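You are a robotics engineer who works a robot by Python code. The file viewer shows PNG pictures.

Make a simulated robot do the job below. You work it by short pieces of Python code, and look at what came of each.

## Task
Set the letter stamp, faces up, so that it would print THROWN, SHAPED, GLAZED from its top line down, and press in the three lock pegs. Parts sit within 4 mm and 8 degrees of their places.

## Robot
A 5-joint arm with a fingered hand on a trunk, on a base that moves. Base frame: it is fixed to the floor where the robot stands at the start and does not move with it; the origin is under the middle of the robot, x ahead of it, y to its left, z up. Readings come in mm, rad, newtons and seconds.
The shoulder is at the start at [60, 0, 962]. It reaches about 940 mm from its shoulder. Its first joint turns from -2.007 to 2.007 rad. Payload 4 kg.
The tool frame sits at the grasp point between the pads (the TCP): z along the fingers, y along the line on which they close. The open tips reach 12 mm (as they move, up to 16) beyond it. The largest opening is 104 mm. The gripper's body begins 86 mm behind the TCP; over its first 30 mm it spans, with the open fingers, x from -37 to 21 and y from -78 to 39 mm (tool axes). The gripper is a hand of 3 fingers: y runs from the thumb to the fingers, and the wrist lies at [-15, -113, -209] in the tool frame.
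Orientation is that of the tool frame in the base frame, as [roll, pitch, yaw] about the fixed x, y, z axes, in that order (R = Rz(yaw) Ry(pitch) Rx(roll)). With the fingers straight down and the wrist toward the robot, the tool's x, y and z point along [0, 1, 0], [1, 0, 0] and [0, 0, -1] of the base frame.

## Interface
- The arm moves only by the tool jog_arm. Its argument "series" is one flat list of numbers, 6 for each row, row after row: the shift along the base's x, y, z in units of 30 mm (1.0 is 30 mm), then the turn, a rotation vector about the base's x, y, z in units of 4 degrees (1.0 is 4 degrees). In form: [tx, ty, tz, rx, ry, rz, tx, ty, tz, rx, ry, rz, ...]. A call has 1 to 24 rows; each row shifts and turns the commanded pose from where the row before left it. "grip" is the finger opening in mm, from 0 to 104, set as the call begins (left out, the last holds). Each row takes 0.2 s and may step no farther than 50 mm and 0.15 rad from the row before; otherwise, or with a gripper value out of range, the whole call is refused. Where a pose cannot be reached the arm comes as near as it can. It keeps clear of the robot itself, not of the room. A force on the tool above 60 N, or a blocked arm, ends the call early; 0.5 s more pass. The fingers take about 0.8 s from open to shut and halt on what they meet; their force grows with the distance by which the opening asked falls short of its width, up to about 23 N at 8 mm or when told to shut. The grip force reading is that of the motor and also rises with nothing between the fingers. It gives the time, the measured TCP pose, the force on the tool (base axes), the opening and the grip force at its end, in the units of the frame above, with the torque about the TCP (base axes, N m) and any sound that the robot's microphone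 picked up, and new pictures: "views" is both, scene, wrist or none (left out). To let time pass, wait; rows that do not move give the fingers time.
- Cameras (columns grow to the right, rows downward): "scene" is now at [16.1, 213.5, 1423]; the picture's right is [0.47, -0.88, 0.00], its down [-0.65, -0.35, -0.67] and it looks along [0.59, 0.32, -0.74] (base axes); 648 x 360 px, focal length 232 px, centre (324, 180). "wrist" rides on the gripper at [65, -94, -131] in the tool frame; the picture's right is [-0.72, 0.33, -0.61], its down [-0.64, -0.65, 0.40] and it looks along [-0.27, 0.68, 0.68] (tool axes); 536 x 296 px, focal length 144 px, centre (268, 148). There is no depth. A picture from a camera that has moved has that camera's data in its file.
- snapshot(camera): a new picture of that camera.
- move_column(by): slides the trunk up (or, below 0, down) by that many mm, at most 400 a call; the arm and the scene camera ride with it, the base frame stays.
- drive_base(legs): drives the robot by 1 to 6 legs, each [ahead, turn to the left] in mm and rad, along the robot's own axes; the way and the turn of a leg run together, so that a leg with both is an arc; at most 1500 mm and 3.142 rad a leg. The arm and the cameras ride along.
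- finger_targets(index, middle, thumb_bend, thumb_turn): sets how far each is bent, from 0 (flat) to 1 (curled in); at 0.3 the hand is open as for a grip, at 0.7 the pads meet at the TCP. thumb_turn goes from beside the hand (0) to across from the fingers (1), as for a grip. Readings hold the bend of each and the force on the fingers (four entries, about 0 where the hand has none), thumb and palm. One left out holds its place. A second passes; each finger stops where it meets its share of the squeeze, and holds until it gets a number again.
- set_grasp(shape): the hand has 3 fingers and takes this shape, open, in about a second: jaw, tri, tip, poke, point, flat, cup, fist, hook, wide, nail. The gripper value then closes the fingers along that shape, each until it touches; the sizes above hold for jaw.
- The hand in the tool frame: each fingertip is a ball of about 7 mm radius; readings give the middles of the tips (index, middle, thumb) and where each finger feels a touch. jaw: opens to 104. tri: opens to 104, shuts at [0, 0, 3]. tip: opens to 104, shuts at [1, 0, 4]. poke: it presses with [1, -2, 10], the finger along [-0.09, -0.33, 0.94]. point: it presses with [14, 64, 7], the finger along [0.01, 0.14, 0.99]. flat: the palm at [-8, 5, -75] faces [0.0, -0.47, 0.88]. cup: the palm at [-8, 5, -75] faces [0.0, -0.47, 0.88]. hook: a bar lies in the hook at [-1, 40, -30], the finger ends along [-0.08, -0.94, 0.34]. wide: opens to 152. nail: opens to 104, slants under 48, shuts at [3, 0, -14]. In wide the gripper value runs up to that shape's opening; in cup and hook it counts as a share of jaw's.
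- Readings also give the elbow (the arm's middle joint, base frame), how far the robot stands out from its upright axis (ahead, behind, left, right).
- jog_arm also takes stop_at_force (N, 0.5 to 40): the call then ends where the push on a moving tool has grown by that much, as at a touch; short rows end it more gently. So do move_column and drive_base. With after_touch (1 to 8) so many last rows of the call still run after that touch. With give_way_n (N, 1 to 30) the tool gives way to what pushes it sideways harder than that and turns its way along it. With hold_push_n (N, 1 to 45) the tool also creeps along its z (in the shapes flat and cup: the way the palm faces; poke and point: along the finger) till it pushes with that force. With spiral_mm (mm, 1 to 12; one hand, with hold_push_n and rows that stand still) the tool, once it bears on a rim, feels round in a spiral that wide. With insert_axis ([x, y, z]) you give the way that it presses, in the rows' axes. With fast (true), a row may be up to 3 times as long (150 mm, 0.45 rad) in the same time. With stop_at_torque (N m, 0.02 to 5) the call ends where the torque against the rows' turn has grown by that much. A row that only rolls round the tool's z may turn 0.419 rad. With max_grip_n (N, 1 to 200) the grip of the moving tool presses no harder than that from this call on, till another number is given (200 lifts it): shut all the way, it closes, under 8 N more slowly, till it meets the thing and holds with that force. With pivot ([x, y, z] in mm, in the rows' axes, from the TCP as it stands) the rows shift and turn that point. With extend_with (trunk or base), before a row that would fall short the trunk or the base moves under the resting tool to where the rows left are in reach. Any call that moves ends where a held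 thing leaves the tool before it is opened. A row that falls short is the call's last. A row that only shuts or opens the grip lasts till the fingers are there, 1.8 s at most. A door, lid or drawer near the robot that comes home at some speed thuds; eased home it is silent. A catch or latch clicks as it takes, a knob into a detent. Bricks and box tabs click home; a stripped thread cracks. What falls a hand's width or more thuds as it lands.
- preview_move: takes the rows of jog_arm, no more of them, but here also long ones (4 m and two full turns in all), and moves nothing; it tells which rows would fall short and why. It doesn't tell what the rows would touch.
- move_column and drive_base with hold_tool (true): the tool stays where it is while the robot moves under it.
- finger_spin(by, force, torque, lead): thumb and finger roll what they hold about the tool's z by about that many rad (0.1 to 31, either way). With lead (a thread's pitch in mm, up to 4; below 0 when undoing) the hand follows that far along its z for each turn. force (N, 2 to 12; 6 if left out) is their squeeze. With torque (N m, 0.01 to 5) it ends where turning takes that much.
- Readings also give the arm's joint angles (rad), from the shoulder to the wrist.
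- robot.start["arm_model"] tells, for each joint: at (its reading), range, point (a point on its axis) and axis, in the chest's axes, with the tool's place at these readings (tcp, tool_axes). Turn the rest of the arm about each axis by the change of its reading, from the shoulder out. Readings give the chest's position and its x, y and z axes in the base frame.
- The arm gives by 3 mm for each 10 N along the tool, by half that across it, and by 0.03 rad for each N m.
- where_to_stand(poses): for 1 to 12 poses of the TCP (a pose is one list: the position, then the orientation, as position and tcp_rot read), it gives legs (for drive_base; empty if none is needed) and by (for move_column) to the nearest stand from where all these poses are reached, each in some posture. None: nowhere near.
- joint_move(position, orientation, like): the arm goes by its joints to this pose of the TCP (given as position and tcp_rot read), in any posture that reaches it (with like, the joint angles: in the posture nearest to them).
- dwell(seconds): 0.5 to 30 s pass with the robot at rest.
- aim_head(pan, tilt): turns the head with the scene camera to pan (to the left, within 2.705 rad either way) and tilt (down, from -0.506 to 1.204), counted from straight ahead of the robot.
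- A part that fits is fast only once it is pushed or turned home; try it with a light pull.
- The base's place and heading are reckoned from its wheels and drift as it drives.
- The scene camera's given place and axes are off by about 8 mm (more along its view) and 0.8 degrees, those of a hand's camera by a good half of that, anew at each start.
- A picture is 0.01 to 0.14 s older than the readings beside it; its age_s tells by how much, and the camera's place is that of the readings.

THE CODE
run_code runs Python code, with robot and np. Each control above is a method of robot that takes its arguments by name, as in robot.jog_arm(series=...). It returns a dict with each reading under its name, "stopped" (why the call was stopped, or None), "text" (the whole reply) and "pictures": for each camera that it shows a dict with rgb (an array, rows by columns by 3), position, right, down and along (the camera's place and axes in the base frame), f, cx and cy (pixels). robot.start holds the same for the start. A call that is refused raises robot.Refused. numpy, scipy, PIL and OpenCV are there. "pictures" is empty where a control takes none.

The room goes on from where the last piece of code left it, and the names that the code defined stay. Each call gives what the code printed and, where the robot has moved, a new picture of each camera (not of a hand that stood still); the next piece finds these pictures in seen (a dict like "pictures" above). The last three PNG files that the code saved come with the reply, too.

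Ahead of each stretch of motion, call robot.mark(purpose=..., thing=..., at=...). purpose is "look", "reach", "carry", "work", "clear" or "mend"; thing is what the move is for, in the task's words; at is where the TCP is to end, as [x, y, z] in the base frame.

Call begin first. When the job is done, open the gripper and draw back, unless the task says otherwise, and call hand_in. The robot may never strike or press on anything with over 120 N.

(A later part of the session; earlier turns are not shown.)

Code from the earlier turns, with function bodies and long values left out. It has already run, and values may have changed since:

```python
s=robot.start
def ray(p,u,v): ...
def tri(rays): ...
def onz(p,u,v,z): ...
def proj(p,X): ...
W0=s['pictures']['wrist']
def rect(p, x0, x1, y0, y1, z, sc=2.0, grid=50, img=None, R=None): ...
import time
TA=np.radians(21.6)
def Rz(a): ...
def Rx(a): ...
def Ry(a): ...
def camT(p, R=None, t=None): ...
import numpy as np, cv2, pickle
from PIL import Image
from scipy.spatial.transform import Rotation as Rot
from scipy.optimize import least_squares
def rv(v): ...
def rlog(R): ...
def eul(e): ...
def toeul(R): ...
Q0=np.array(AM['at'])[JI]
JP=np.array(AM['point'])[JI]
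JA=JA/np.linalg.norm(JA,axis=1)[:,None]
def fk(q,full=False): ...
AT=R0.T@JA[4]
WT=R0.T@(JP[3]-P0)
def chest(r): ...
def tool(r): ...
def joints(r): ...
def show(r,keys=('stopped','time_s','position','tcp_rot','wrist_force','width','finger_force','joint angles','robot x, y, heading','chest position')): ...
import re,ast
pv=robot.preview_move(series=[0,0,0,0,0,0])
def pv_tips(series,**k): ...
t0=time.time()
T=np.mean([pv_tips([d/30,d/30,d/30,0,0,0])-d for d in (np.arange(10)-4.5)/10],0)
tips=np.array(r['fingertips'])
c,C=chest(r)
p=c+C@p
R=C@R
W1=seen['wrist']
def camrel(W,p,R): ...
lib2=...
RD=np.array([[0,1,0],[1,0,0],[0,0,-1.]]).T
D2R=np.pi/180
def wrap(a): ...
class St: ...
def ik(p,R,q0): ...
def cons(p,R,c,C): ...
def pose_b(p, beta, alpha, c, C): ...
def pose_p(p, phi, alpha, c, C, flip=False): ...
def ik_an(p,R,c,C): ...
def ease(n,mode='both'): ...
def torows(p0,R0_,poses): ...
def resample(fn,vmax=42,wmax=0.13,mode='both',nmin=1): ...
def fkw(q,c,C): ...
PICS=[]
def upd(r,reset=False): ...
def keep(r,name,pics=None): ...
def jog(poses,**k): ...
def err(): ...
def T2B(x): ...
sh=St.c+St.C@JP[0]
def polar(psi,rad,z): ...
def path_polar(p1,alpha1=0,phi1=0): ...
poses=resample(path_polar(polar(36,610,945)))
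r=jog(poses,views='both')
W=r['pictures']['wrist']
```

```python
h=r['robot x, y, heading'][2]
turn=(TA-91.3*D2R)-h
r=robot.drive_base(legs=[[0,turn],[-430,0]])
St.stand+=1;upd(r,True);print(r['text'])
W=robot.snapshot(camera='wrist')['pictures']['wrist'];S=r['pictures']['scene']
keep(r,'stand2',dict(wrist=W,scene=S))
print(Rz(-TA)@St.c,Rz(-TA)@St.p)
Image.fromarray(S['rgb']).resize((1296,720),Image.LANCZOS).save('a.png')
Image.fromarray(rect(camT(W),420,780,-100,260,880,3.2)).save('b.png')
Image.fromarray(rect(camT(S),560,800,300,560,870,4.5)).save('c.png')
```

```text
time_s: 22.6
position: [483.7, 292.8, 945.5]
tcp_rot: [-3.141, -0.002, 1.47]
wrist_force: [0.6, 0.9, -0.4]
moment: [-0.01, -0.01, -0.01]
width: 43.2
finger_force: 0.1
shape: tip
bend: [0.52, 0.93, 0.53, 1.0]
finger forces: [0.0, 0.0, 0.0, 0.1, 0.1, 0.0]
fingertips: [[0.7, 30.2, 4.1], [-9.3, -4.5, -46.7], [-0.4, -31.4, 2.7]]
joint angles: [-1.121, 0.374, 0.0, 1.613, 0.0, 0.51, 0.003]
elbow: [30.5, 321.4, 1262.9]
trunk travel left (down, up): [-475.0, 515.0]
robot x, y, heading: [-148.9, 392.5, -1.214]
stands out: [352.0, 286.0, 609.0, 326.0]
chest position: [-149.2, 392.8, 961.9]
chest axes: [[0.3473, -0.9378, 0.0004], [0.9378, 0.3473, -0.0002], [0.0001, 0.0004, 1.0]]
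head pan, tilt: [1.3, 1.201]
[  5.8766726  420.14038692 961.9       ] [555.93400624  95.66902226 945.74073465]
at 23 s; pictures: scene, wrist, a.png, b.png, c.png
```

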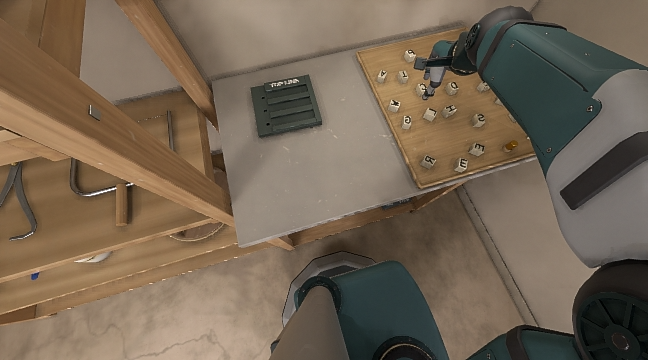

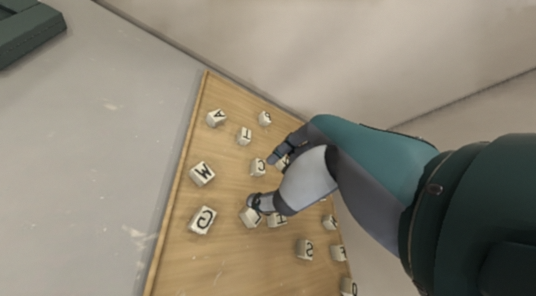

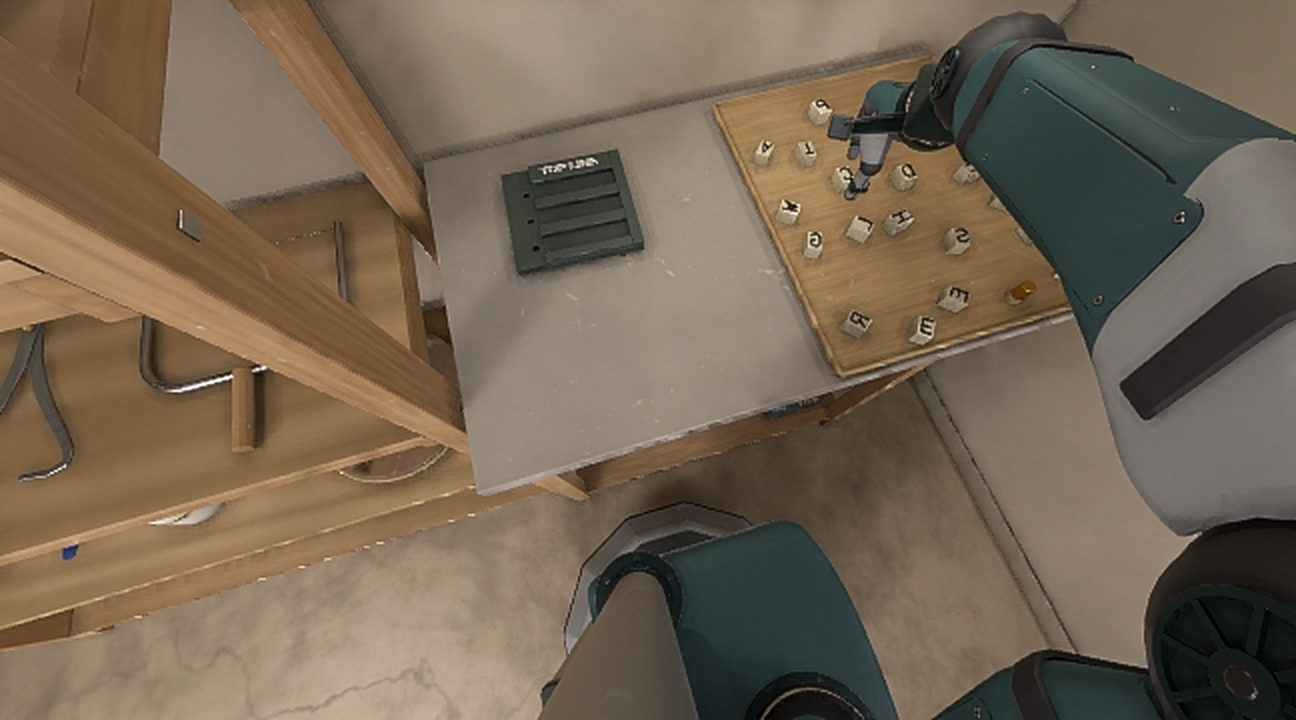

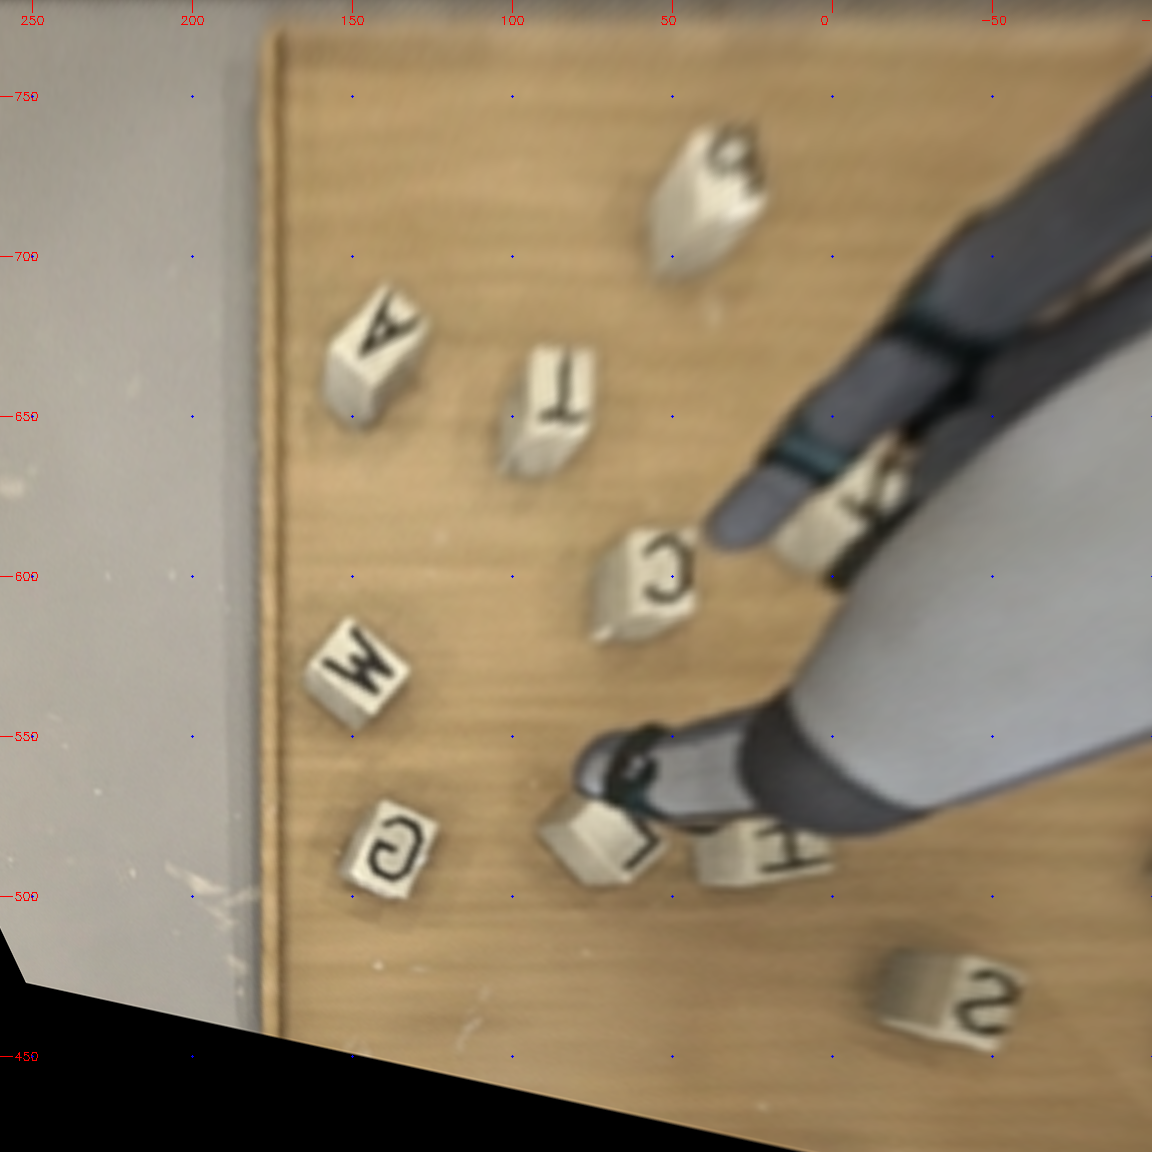

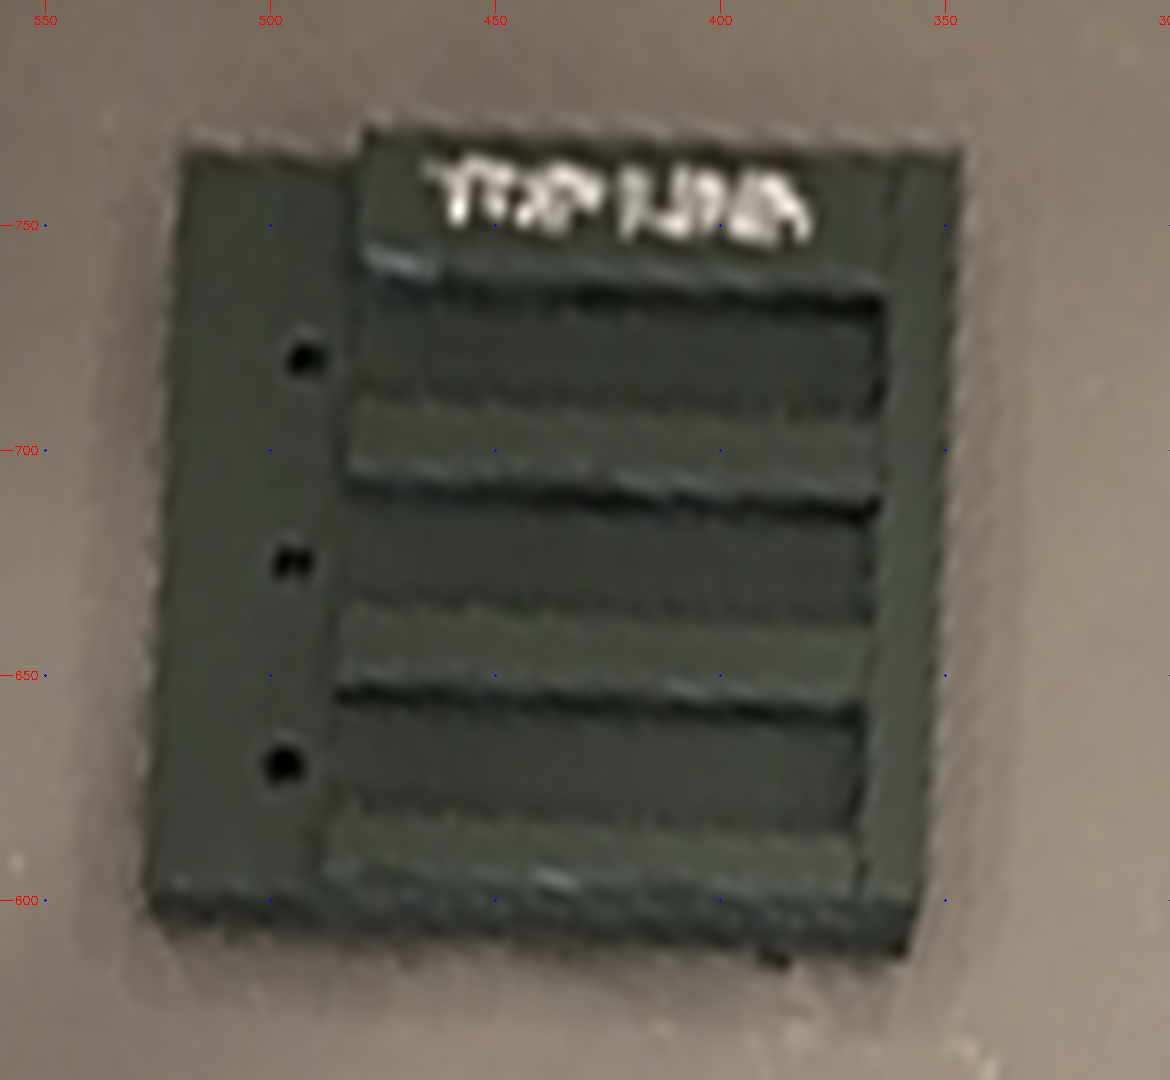

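```python
def crop(img,x0,y0,x1,y1,k=8,interp=cv2.INTER_CUBIC):
    return cv2.resize(np.ascontiguousarray(img[y0:y1,x0:x1]),None,fx=k,fy=k,interpolation=interp)
Ws=[robot.snapshot(camera='wrist')['pictures']['wrist'] for i in range(4)]
print([np.abs(w['rgb'].astype(float)-W['rgb']).mean() for w in Ws],[w['position'] for w in Ws])
Image.fromarray(crop(W['rgb'],170,100,320,245,8)).save('a.png')
im=W['rgb'].astype(float)
print(im[260,200],im[250,230],im[215,209],im[176,193],im[100,100])
f=im[...,2]-0.6*im[...,0]
Image.fromarray(crop(np.clip(f*4+40,0,255).astype(np.uint8),170,100,320,245,8)).save('b.png')
```

```text
[np.float64(1.19184693088611), np.float64(8.33707308054323), np.float64(3.7056440769127335), np.float64(0.8600179003630496)] [array([ 395.9,  366.5, 1078. ]), array([ 395.9,  366.5, 1078. ]), array([ 395.9,  366.5, 1078. ]), array([ 395.9,  366.5, 1078. ])]
[180. 151. 107.] [173. 147. 106.] [201. 194. 173.] [163. 154. 133.] [176. 169. 155.]
at 23 s; pictures: a.png, b.png
```

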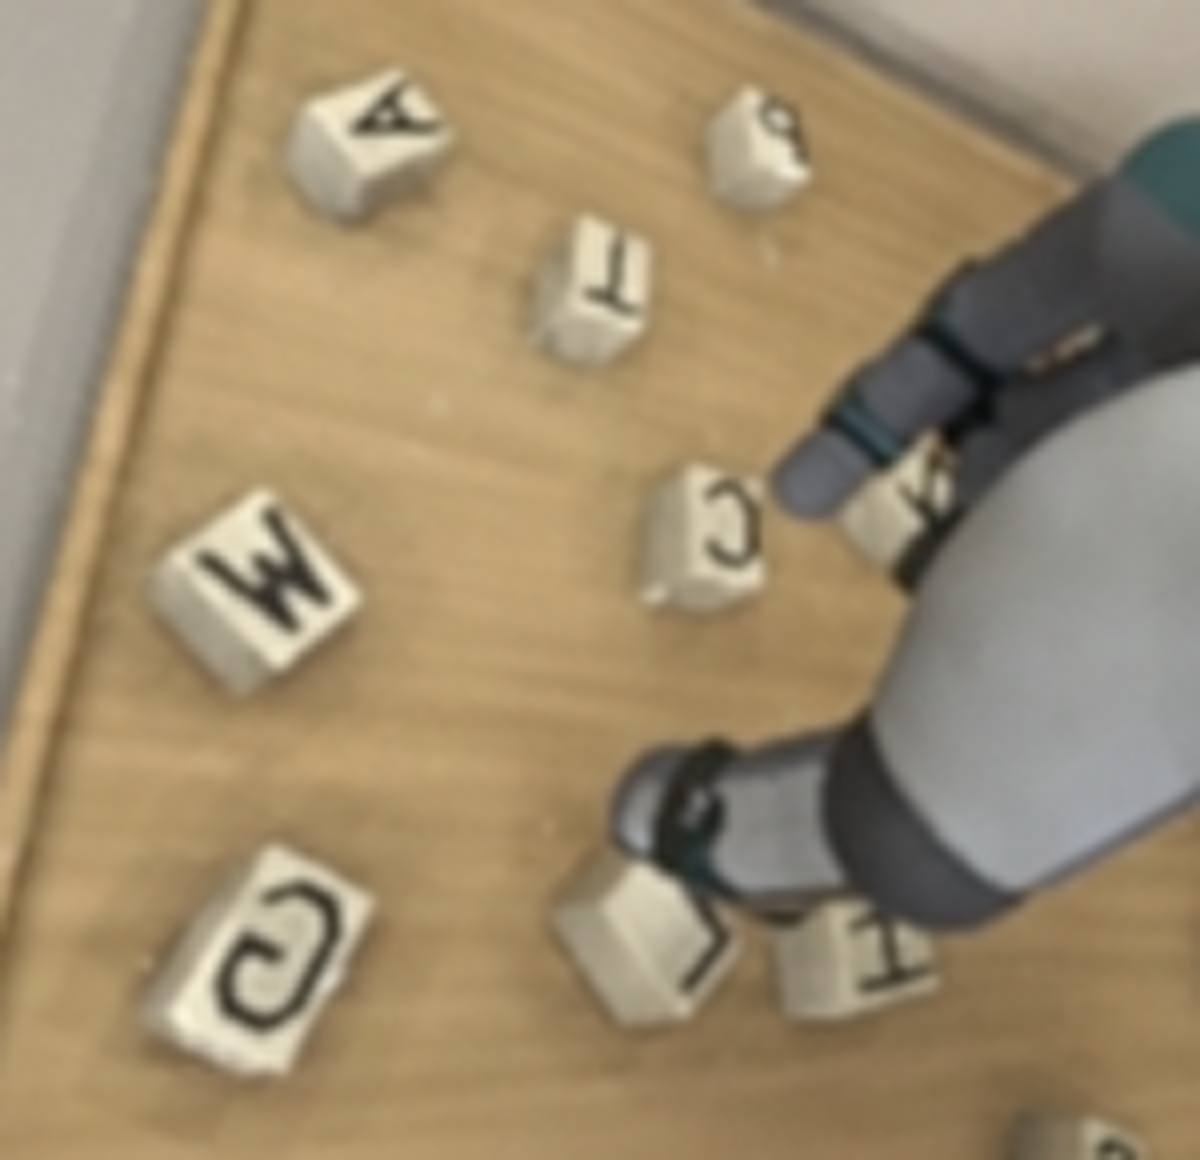

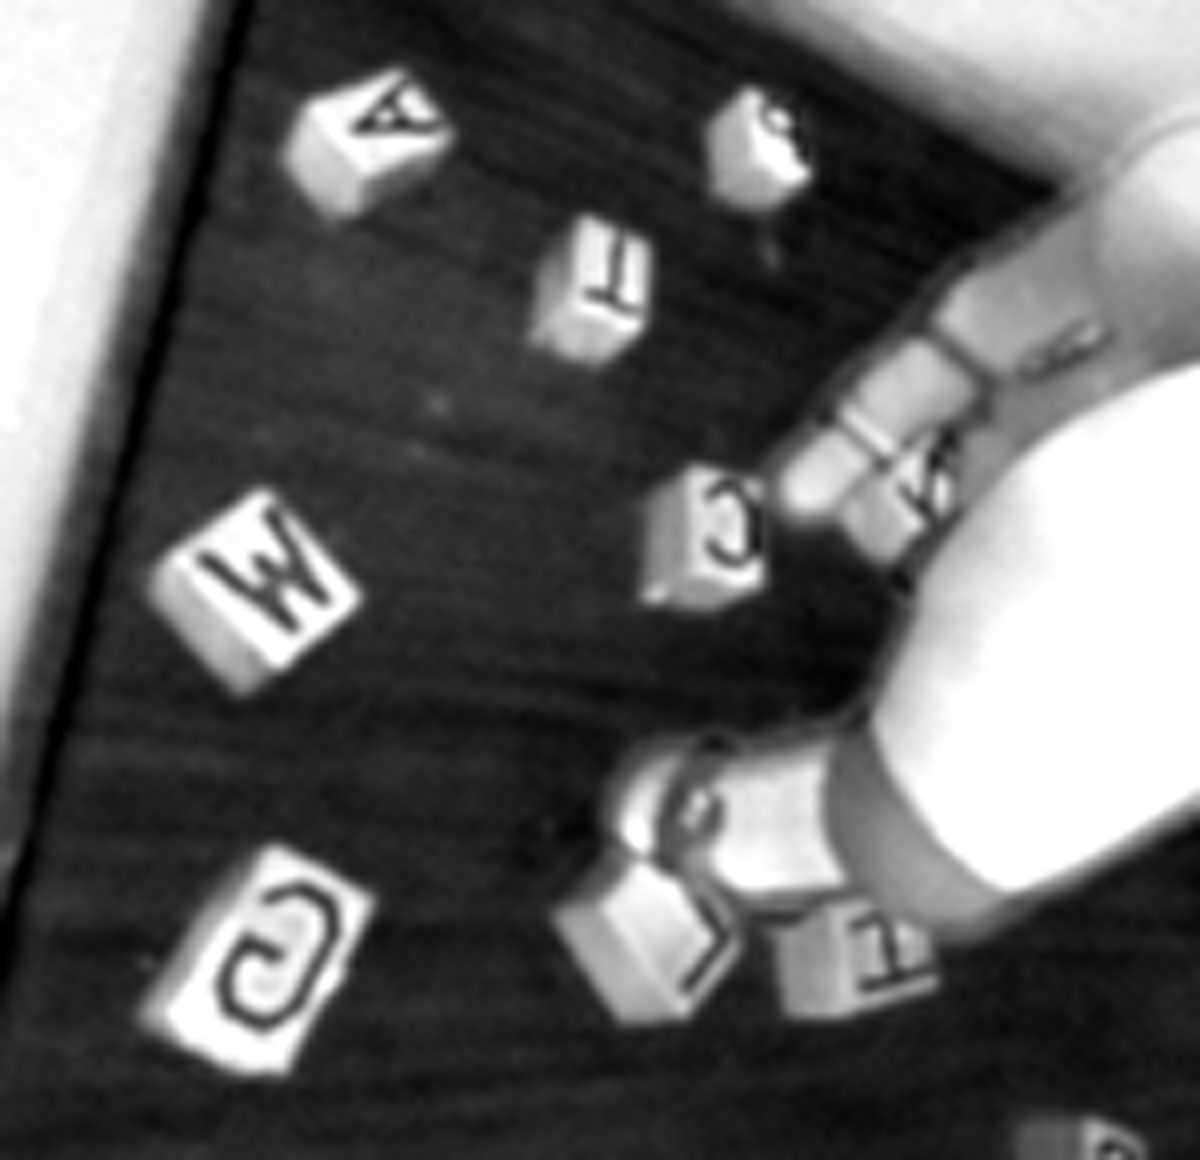

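```python
lib3=r'''
from scipy.ndimage import map_coordinates, gaussian_filter
from scipy.spatial import ConvexHull
CT0=np.array([64.6,-94.0,-131.3]); 
CR0=Rot.from_matrix(np.array([[-0.7195,-0.6405,-0.2687],[0.3257,-0.6530,0.6837],[-0.6131,0.4045,0.6786]])).as_matrix()
def fused(d):
    r=d['r'];c,C=chest(r);p1,R1=tool(r);p2,R2=fkw(joints(r),c,C)
    ps=[p1,p2];Rs=[R1,R2]
    if 'wrist' in d['pics']:
        W=d['pics']['wrist'];Rc=Rot.from_matrix(np.stack([W['right'],W['down'],W['along']],1)).as_matrix()
        Rs.append(Rc@CR0.T);R=Rot.from_matrix(Rs).mean().as_matrix();ps.append(W['position']-R@CT0)
    R=Rot.from_matrix(Rs).mean().as_matrix()
    return np.mean(ps,0),R,ps,Rs
def mkcam(p,R,ct,cr,img=None,f=144.2,cx=268.,cy=148.):
    Rc=R@cr
    return dict(position=p+R@ct,right=Rc[:,0],down=Rc[:,1],along=Rc[:,2],f=f,cx=cx,cy=cy,rgb=img)
SG=np.array([[a,b,c] for a in(-1,1) for b in(-1,1) for c in(-1,0)],float)
def boxpts(ctop,R,dims):
    return ctop+(SG*np.array([dims[0]/2,dims[1]/2,dims[2]]))@R.T
def sil_edges(cam,P):
    uv=proj(cam,P);h=ConvexHull(uv).vertices
    return [(h[i],h[(i+1)%len(h)]) for i in range(len(h))],uv
def samp(img,pts): return map_coordinates(img,[pts[...,1]-.5,pts[...,0]-.5],order=3,mode='nearest',prefilter=False)
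from scipy.ndimage import spline_filter
def prep(img): return spline_filter(img.astype(float),order=3,mode='nearest')
def find_edge(F,P,N,rng=2.5,pol=-1,step=0.125,bias=0.0):
    ts=np.arange(-rng-.5,rng+.5+1e-6,step);T=np.stack([-N[:,1],N[:,0]],1)
    pr=sum(samp(F,P[:,None]+ts[None,:,None]*N[:,None]+k*T[:,None]) for k in(-.5,0,.5))/3
    k=int(round(.5/step));g=(pr[:,2*k:]-pr[:,:-2*k]);tt=ts[k:-k]
    g=np.abs(g) if pol is None else g*np.reshape(pol,(-1,1))
    i=np.argmax(g*(1-bias*(tt/rng)**2),1);ok=(i>0)&(i<len(tt)-1);i=np.clip(i,1,len(tt)-2);a=np.arange(len(P))
    for _ in range(4):
        i=np.clip(i+(g[a,np.minimum(i+1,len(tt)-1)]>g[a,i]).astype(int)-(g[a,i-1]>g[a,i]).astype(int),1,len(tt)-2)
    y0,y1,y2=g[a,i-1],g[a,i],g[a,i+1];den=y0-2*y1+y2
    off=np.clip(np.where(den<-1e-9,.5*(y0-y2)/np.minimum(den,-1e-9),0),-1,1)
    t=tt[i]+off*step
    return P+t[:,None]*N,y1,ok
def blockness(rgb):
    im=rgb.astype(float);return im[...,2]-0.6*im[...,0]
def sil_obs(cam,F,P,rng=2.5,mask=None,outmax=9,gmin=6):
    E,uv=sil_edges(cam,P);out=[]
    cen=uv.mean(0)
    for a,b in E:
        L=np.linalg.norm(uv[b]-uv[a])
        if L<4.0: continue
        t=(uv[b]-uv[a])/L;n=np.array([t[1],-t[0]]);n=n*np.sign(n@(uv[a]-cen))
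        ss=np.linspace(1.6,L-1.6,max(2,int(L-2.2)));Q=uv[a]+ss[:,None]*t;N=np.tile(n,(len(ss),1))
        X,g,ok=find_edge(F,Q,N,rng)
        ok&=(g>gmin)&(X[:,0]>3)&(X[:,0]<F.shape[1]-3)&(X[:,1]>3)&(X[:,1]<F.shape[0]-3)
        if outmax is not None: ok&=samp(F,X+2.2*N)<outmax
        if mask is not None: ok&=~mask[np.clip(X[:,1].astype(int),0,F.shape[0]-1),np.clip(X[:,0].astype(int),0,F.shape[1]-1)]
        for x in X[ok]: out.append((a,b,x[0],x[1],np.sign(n@np.array([t[1],-t[0]]))))
    return np.array(out).reshape(-1,5)
def edge_res(uv,ob):
    a=uv[ob[:,0].astype(int)];b=uv[ob[:,1].astype(int)];t=b-a;t/=np.linalg.norm(t,axis=1)[:,None]
    return ob[:,4]*((ob[:,2]-a[:,0])*t[:,1]-(ob[:,3]-a[:,1])*t[:,0])
def handmask(rgb):
    im=gaussian_filter(rgb.astype(float),(0.7,0.7,0))
    m=(im[...,2]>0.985*im[...,0])
    m[:,:225]=False;m[:100]=False
    m=cv2.morphologyEx(m.astype(np.uint8),cv2.MORPH_CLOSE,np.ones((5,5),np.uint8))
    n,lab=cv2.connectedComponents(m)
    m=np.isin(lab,[l for l in {lab[200,450],lab[150,370],lab[180,310]} if l>0]).astype(np.uint8)
    return cv2.dilate(m,np.ones((5,5),np.uint8))>0
def overlay(img,lines=(),pts=(),box=None,k=8):
    x0,y0,x1,y1=box;x0=max(0,int(x0));y0=max(0,int(y0));x1=min(img.shape[1],int(x1));y1=min(img.shape[0],int(y1))
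    o=crop(img,x0,y0,x1,y1,k).copy();tr=lambda p:tuple(np.round(((np.asarray(p)-[x0,y0])*k-.5)*16).astype(int).tolist())
    for l in lines:
        cv2.line(o,tr(l[0]),tr(l[1]),l[2] if len(l)>2 else (255,0,0),1,cv2.LINE_AA,4)
    for p in pts: cv2.circle(o,tr(p),24,(0,90,255),-1,cv2.LINE_AA,4)
    return o
BE=[(a,b) for a in range(8) for b in range(a+1,8) if (SG[a]!=SG[b]).sum()==1]
def boxlines(cam,P,col=(255,0,0)):
    E,uv=sil_edges(cam,P);return [(uv[a],uv[b],col) for a,b in E]+[(uv[a],uv[b],col) for a,b in BE if SG[a,2]==0 and SG[b,2]==0]
'''
open('lib3.py','w').write(lib3);exec(lib3)
for d in PICS:
    p,R,ps,Rs=fused(d);print(d['name'],[(x-p).round(1).tolist() for x in ps],[(rlog(x@R.T)*1000).round(1).tolist() for x in Rs],(d['cmd'][0]-p).round(1))
BL=dict(P=(731,28,5),A1=(728,-146,135),A2=(684,137,140),T=(664,80,177),D1=(679,-39,158),Z=(629,-17,-42),C=(605,48,0),D2=(584,-35,-2),H1=(520,10,-82),H2=(565,-127,-86),N=(510,-150,47),S=(469,-52,-20),F=(453,-157,0),O=(395,-168,-40),E1=(393,0,47),E2=(368,60,145),R=(400,137,45),L=(523,64,43),G=(519,133,-25),W=(578,146,40))
BL={k:np.array([v[0],v[1],v[2]*D2R]) for k,v in BL.items()}
DIM=np.array([25.,18.,24.]);ZT=880.
RT=Rz(-TA)
def fit_block(cam,F,b,zt,dims,mask,rngs=(5,3,2,1.5),verbose=False):
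    b=b.copy()
    for rng in rngs:
        ob=sil_obs(cam,F,boxpts(np.r_[b[:2],zt],Rz(b[2]),dims),rng,mask)
        if len(ob)<12: return None,ob,9
        b0=b.copy()
        o=least_squares(lambda x:np.r_[edge_res(proj(cam,boxpts(np.r_[x[:2],zt],Rz(x[2]),dims)),ob),(x-b0)*[.05,.05,2]],b,loss='soft_l1',f_scale=0.3,x_scale=[1,1,.05]);b=o.x
    return b,ob,np.sqrt(np.mean(o.fun[:-3]**2))
ims=[]
for d in PICS:
    p,R,_,_=fused(d);W=d['pics']['wrist'];cam=mkcam(RT@p,RT@R,CT0,CR0,W['rgb']);F=prep(blockness(W['rgb']));m=handmask(W['rgb'])
    d['fit']={};L=[];pts=[]
    for k,b in BL.items():
        uv=proj(cam,np.r_[b[:2],ZT-10])
        if (np.r_[b[:2],ZT]-cam['position'])@cam['along']<30 or not(5<uv[0]<531 and 5<uv[1]<291) or m[int(uv[1]),int(uv[0])]: continue
        bb,ob,e=fit_block(cam,F,b,ZT,DIM,m)
        if bb is None: continue
        d['fit'][k]=(bb,ob,e);L+=boxlines(cam,boxpts(np.r_[bb[:2],ZT],Rz(bb[2]),DIM));pts+=list(ob[:,2:4])
    print(d['name'],{k:(v[0][:2].round(1).tolist(),round(v[0][2]/D2R,1),len(v[1]),round(v[2],2)) for k,v in d['fit'].items()})
    if d['name'] in('start','swing1','stand2'):
        Image.fromarray(overlay(W['rgb'],L,[],(0,30,240,296) if d['name']=='start' else (130,100,360,296),5)).save(d['name']+'.png')
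```

```text
start [[-0.0, 0.7, -1.1], [-0.5, -0.6, 0.4], [0.5, -0.2, 0.7]] [[-0.4, -0.5, 0.4], [-0.1, -1.6, 0.9], [0.4, 2.1, -1.3]] [-0.5 -0.6  0.4]
turn0 [[0.4, 0.7, -0.4], [-0.2, -0.7, 0.4], [-0.2, -0.0, 0.0]] [[0.2, 1.0, -0.7], [-0.0, -0.1, 0.2], [-0.2, -0.9, 0.5]] [-0.2 -0.7  0.4]
swing1 [[-0.6, -0.0, 0.1], [0.2, -0.7, 0.1], [0.4, 0.7, -0.2]] [[0.8, 1.3, -0.7], [0.5, -0.2, -0.9], [-1.3, -1.1, 1.7]] [-1.7 -1.5  0.2]
swing2 [[0.6, -1.0, 0.8], [-0.1, -0.7, -0.9], [-0.6, 1.6, 0.1]] [[1.4, 0.0, -0.2], [-2.4, 1.3, -0.8], [1.0, -1.4, 1.1]] [-0.3 -1.7 -0.5]
stand2 [[1.0, -0.4, -0.4], [-1.1, 0.4, -0.2], [0.1, -0.1, 0.6]] [[0.6, -0.8, -1.1], [0.0, -0.1, 2.1], [-0.6, 0.9, -1.0]] [-1.1  0.4 -0.2]
start {'P': ([731.6, 27.9], np.float64(6.1), 38, np.float64(0.45)), 'A1': ([728.3, -146.6], np.float64(118.2), 21, np.float64(0.19)), 'T': ([662.0, 79.2], np.float64(174.1), 68, np.float64(0.38)), 'D1': ([677.7, -38.5], np.float64(155.1), 41, np.float64(0.32)), 'Z': ([629.2, -18.1], np.float64(-40.7), 49, np.float64(0.21)), 'C': ([604.8, 47.6], np.float64(-0.6), 73, np.float64(0.37)), 'D2': ([584.5, -34.9], np.float64(-3.7), 51, np.float64(0.31)), 'H1': ([518.1, 8.8], np.float64(-81.1), 88, np.float64(0.15)), 'H2': ([565.2, -127.0], np.float64(-83.8), 44, np.float64(0.3)), 'N': ([510.2, -150.4], np.float64(46.8), 47, np.float64(0.37)), 'S': ([468.8, -51.9], np.float64(-19.9), 92, np.float64(0.4)), 'F': ([451.6, -158.1], np.float64(0.2), 60, np.float64(0.42))}
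turn0 {'P': ([730.4, 27.8], np.float64(6.7), 39, np.float64(0.51)), 'A1': ([727.1, -146.3], np.float64(120.5), 21, np.float64(0.26)), 'T': ([660.6, 78.9], np.float64(173.5), 63, np.float64(0.45)), 'D1': ([676.6, -38.7], np.float64(156.0), 39, np.float64(0.23)), 'Z': ([628.1, -18.3], np.float64(-40.3), 47, np.float64(0.26)), 'C': ([604.0, 47.1], np.float64(-0.2), 67, np.float64(0.36)), 'D2': ([583.4, -35.0], np.float64(-2.2), 37, np.float64(0.31)), 'H1': ([517.4, 8.5], np.float64(-81.1), 90, np.float64(0.2)), 'H2': ([564.4, -127.0], np.float64(-83.7), 45, np.float64(0.26)), 'N': ([509.6, -150.4], np.float64(47.0), 47, np.float64(0.28)), 'S': ([468.2, -52.1], np.float64(-20.5), 96, np.float64(0.34)), 'F': ([451.3, -158.0], np.float64(-0.8), 61, np.float64(0.32))}
swing1 {'A2': ([681.2, 137.2], np.float64(137.5), 26, np.float64(0.4)), 'T': ([663.2, 80.5], np.float64(176.5), 34, np.float64(0.33)), 'C': ([606.2, 48.2], np.float64(-1.1), 38, np.float64(0.18)), 'D2': ([585.4, -34.3], np.float64(-3.7), 39, np.float64(0.18)), 'H1': ([519.2, 10.6], np.float64(-82.1), 61, np.float64(0.31)), 'H2': ([565.9, -125.7], np.float64(-85.3), 47, np.float64(0.47)), 'L': ([523.9, 62.8], np.float64(42.4), 61, np.float64(0.3)), 'G': ([519.8, 134.1], np.float64(-23.4), 66, np.float64(0.35)), 'W': ([577.2, 144.0], np.float64(49.0), 48, np.float64(0.32))}
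swing2 {'A2': ([682.0, 138.9], np.float64(138.4), 41, np.float64(0.37))}
stand2 {'P': ([729.1, 31.7], np.float64(8.1), 27, np.float64(0.66)), 'A2': ([676.9, 141.2], np.float64(137.1), 41, np.float64(0.33)), 'T': ([659.0, 84.0], np.float64(177.1), 38, np.float64(0.37)), 'C': ([602.5, 51.3], np.float64(-1.9), 37, np.float64(0.25)), 'H1': ([515.0, 12.7], np.float64(-79.0), 29, np.float64(0.27)), 'N': ([508.0, -142.4], np.float64(52.2), 24, np.float64(0.75)), 'S': ([467.2, -45.7], np.float64(-20.2), 30, np.float64(0.58)), 'F': ([450.1, -157.1], np.float64(1.8), 32, np.float64(0.29)), 'L': ([519.5, 65.6], np.float64(42.0), 35, np.float64(0.31)), 'G': ([514.8, 136.5], np.float64(-24.8), 68, np.float64(0.19)), 'W': ([572.3, 147.3], np.float64(48.7), 60, np.float64(0.25))}
at 23 s; pictures: start.png, swing1.png, stand2.png
```

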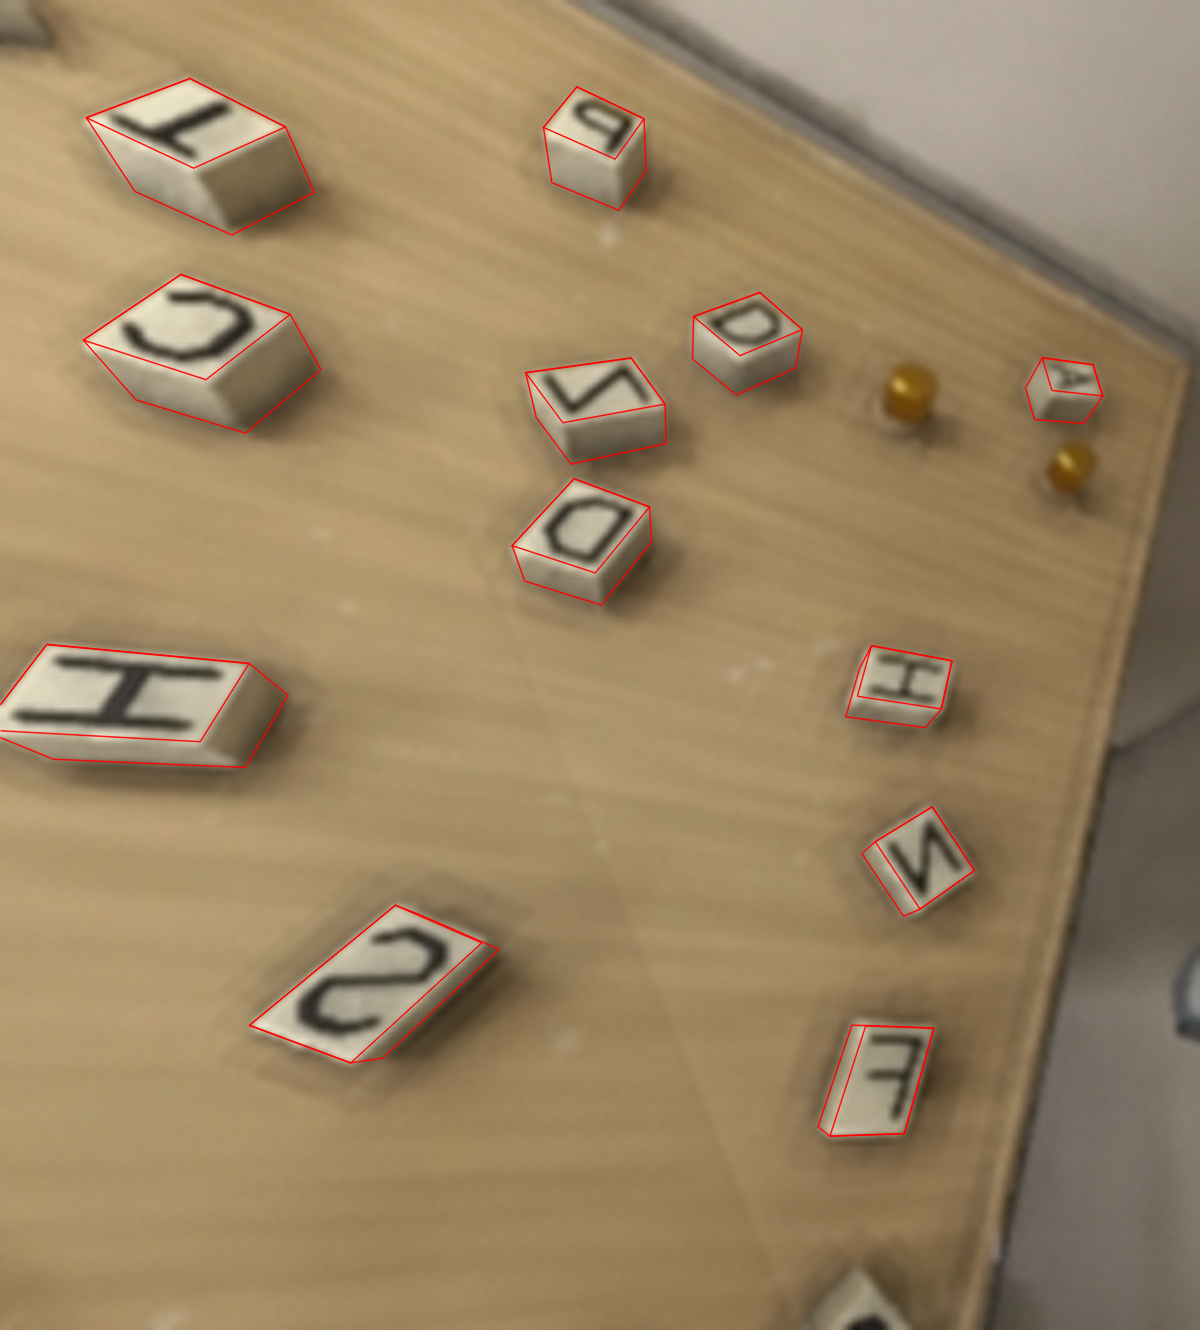

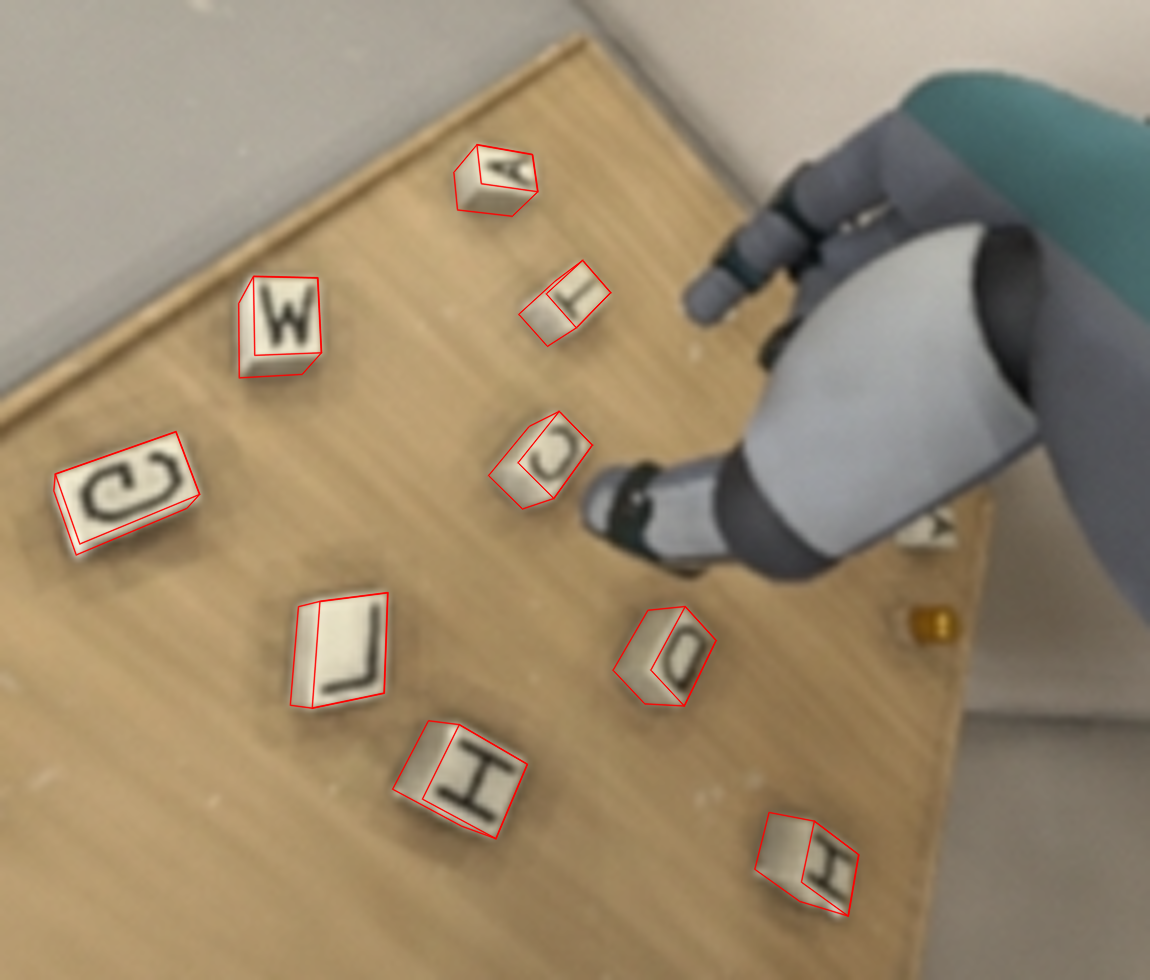

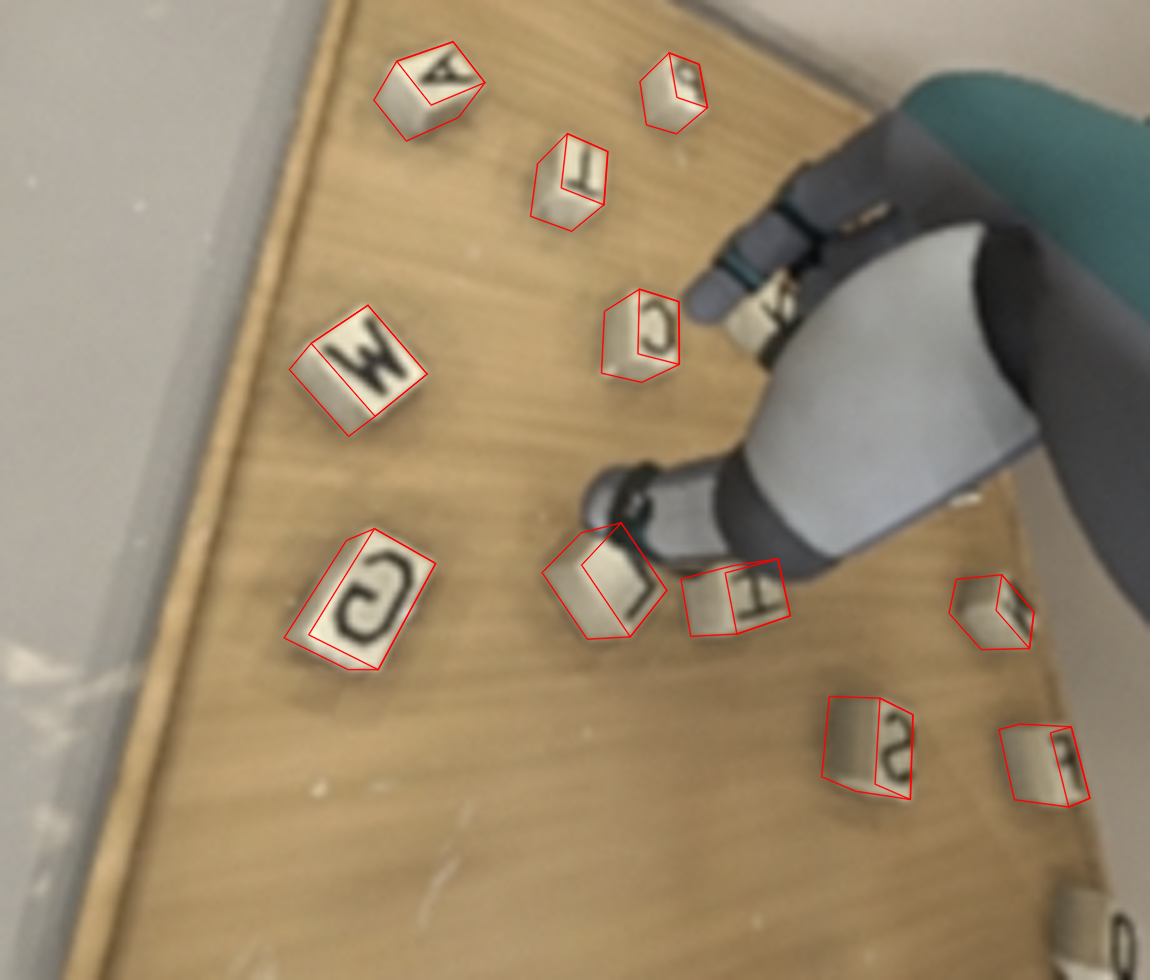

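```python
camt=mkcam(np.zeros(3),np.eye(3),CT0,CR0)
tips=np.array(PICS[-1]['r']['fingertips'])
print(proj(camt,tips),[7*144.2/((t-CT0)@CR0[:,2]) for t in tips])
def sphere_lines(cam,c,rad,col=(255,0,0)):
    d=c-cam['position'];D=np.linalg.norm(d);d=d/D;a=np.cross(d,[0.3,0.5,0.8]);a/=np.linalg.norm(a);b=np.cross(d,a)
    th=np.linspace(0,2*np.pi,33);rr=rad*np.sqrt(1-(rad/D)**2)
    uv=proj(cam,c-d*rad*rad/D+rr*(np.cos(th)[:,None]*a+np.sin(th)[:,None]*b))
    return [(uv[i],uv[i+1],col) for i in range(32)]
L=sphere_lines(camt,tips[0],7)+sphere_lines(camt,tips[2],7)
a=overlay(PICS[3]['pics']['wrist']['rgb'],L,[],(235,135,305,225),10);b=overlay(PICS[4]['pics']['wrist']['rgb'],L,[],(235,135,305,225),10)
Image.fromarray(np.hstack([a,b])).save('a.png')
tips0=np.array([[6,59,3],[-11,59,4],[0,-60,2.]])
L=sum([sphere_lines(camt,t,7) for t in tips0],[])
Image.fromarray(overlay(PICS[0]['pics']['wrist']['rgb'],L,[],(215,120,320,255),8)).save('b.png')
```

```text
[[270.54081102 158.83906244]
 [299.72485849 172.05466981]
 [253.68983132 200.40339747]] [np.float64(5.204352106604034), np.float64(7.290892705806664), np.float64(6.6766965111696255)]
at 23 s; pictures: a.png, b.png
```

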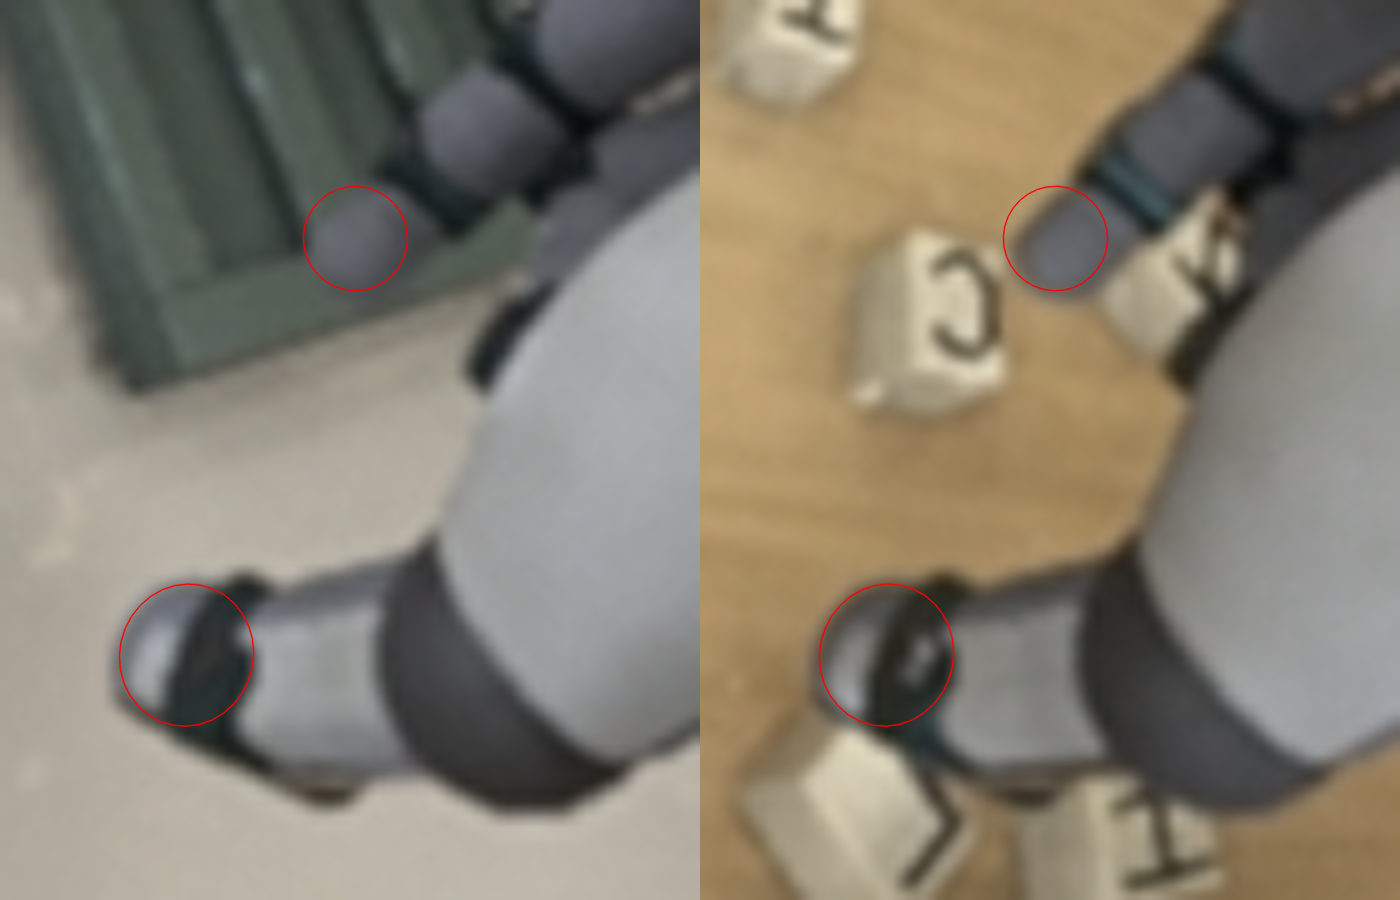

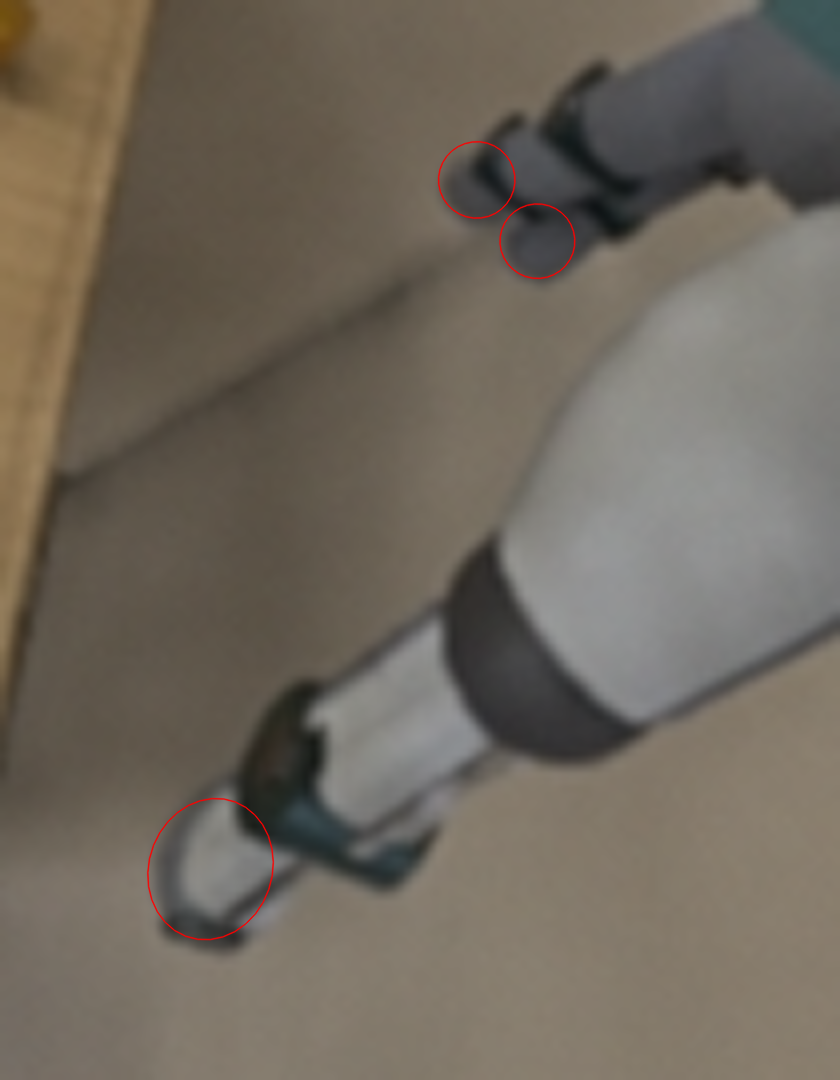

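```python
def planeview(cam,o,ex,ey,xr,yr,sc=8):
    xs=np.arange(xr[0],xr[1],1/sc);ys=np.arange(yr[0],yr[1],1/sc)
    X,Y=np.meshgrid(xs,ys)
    uv=proj(cam,np.array(o)+X[...,None]*np.array(ex)+Y[...,None]*np.array(ey))-.5
    im=np.ascontiguousarray(cv2.remap(cam['rgb'],uv[...,0].astype(np.float32),uv[...,1].astype(np.float32),cv2.INTER_CUBIC))
    for x in np.arange(np.ceil(xr[0]/10)*10,xr[1],10):
        cv2.putText(im,str(int(x)),(int((x-xr[0])*sc)-8,12),0,.4,(255,0,0),1)
        for y in np.arange(np.ceil(yr[0]/10)*10,yr[1],10): cv2.circle(im,(int((x-xr[0])*sc),int((y-yr[0])*sc)),1,(0,0,255),-1)
    for y in np.arange(np.ceil(yr[0]/10)*10,yr[1],10): cv2.putText(im,str(int(y)),(2,int((y-yr[0])*sc)+4),0,.4,(255,0,0),1)
    return im
camt['rgb']=PICS[3]['pics']['wrist']['rgb']
Image.fromarray(planeview(camt,[0,0,0],[0,1,0],[0,0,1],(-90,80),(-90,30),7)).save('a.png')
d=PICS[2];p,R,_,_=fused(d);cs=camT(d['pics']['scene'],R.T,-R.T@p);print(cs['position'])
Image.fromarray(planeview(cs,[0,0,0],[0,1,0],[0,0,1],(-110,100),(-130,40),5)).save('b.png')
```

```text
[ 229.65848876 -482.18599223 -411.38540277]
at 23 s; pictures: a.png, b.png
```

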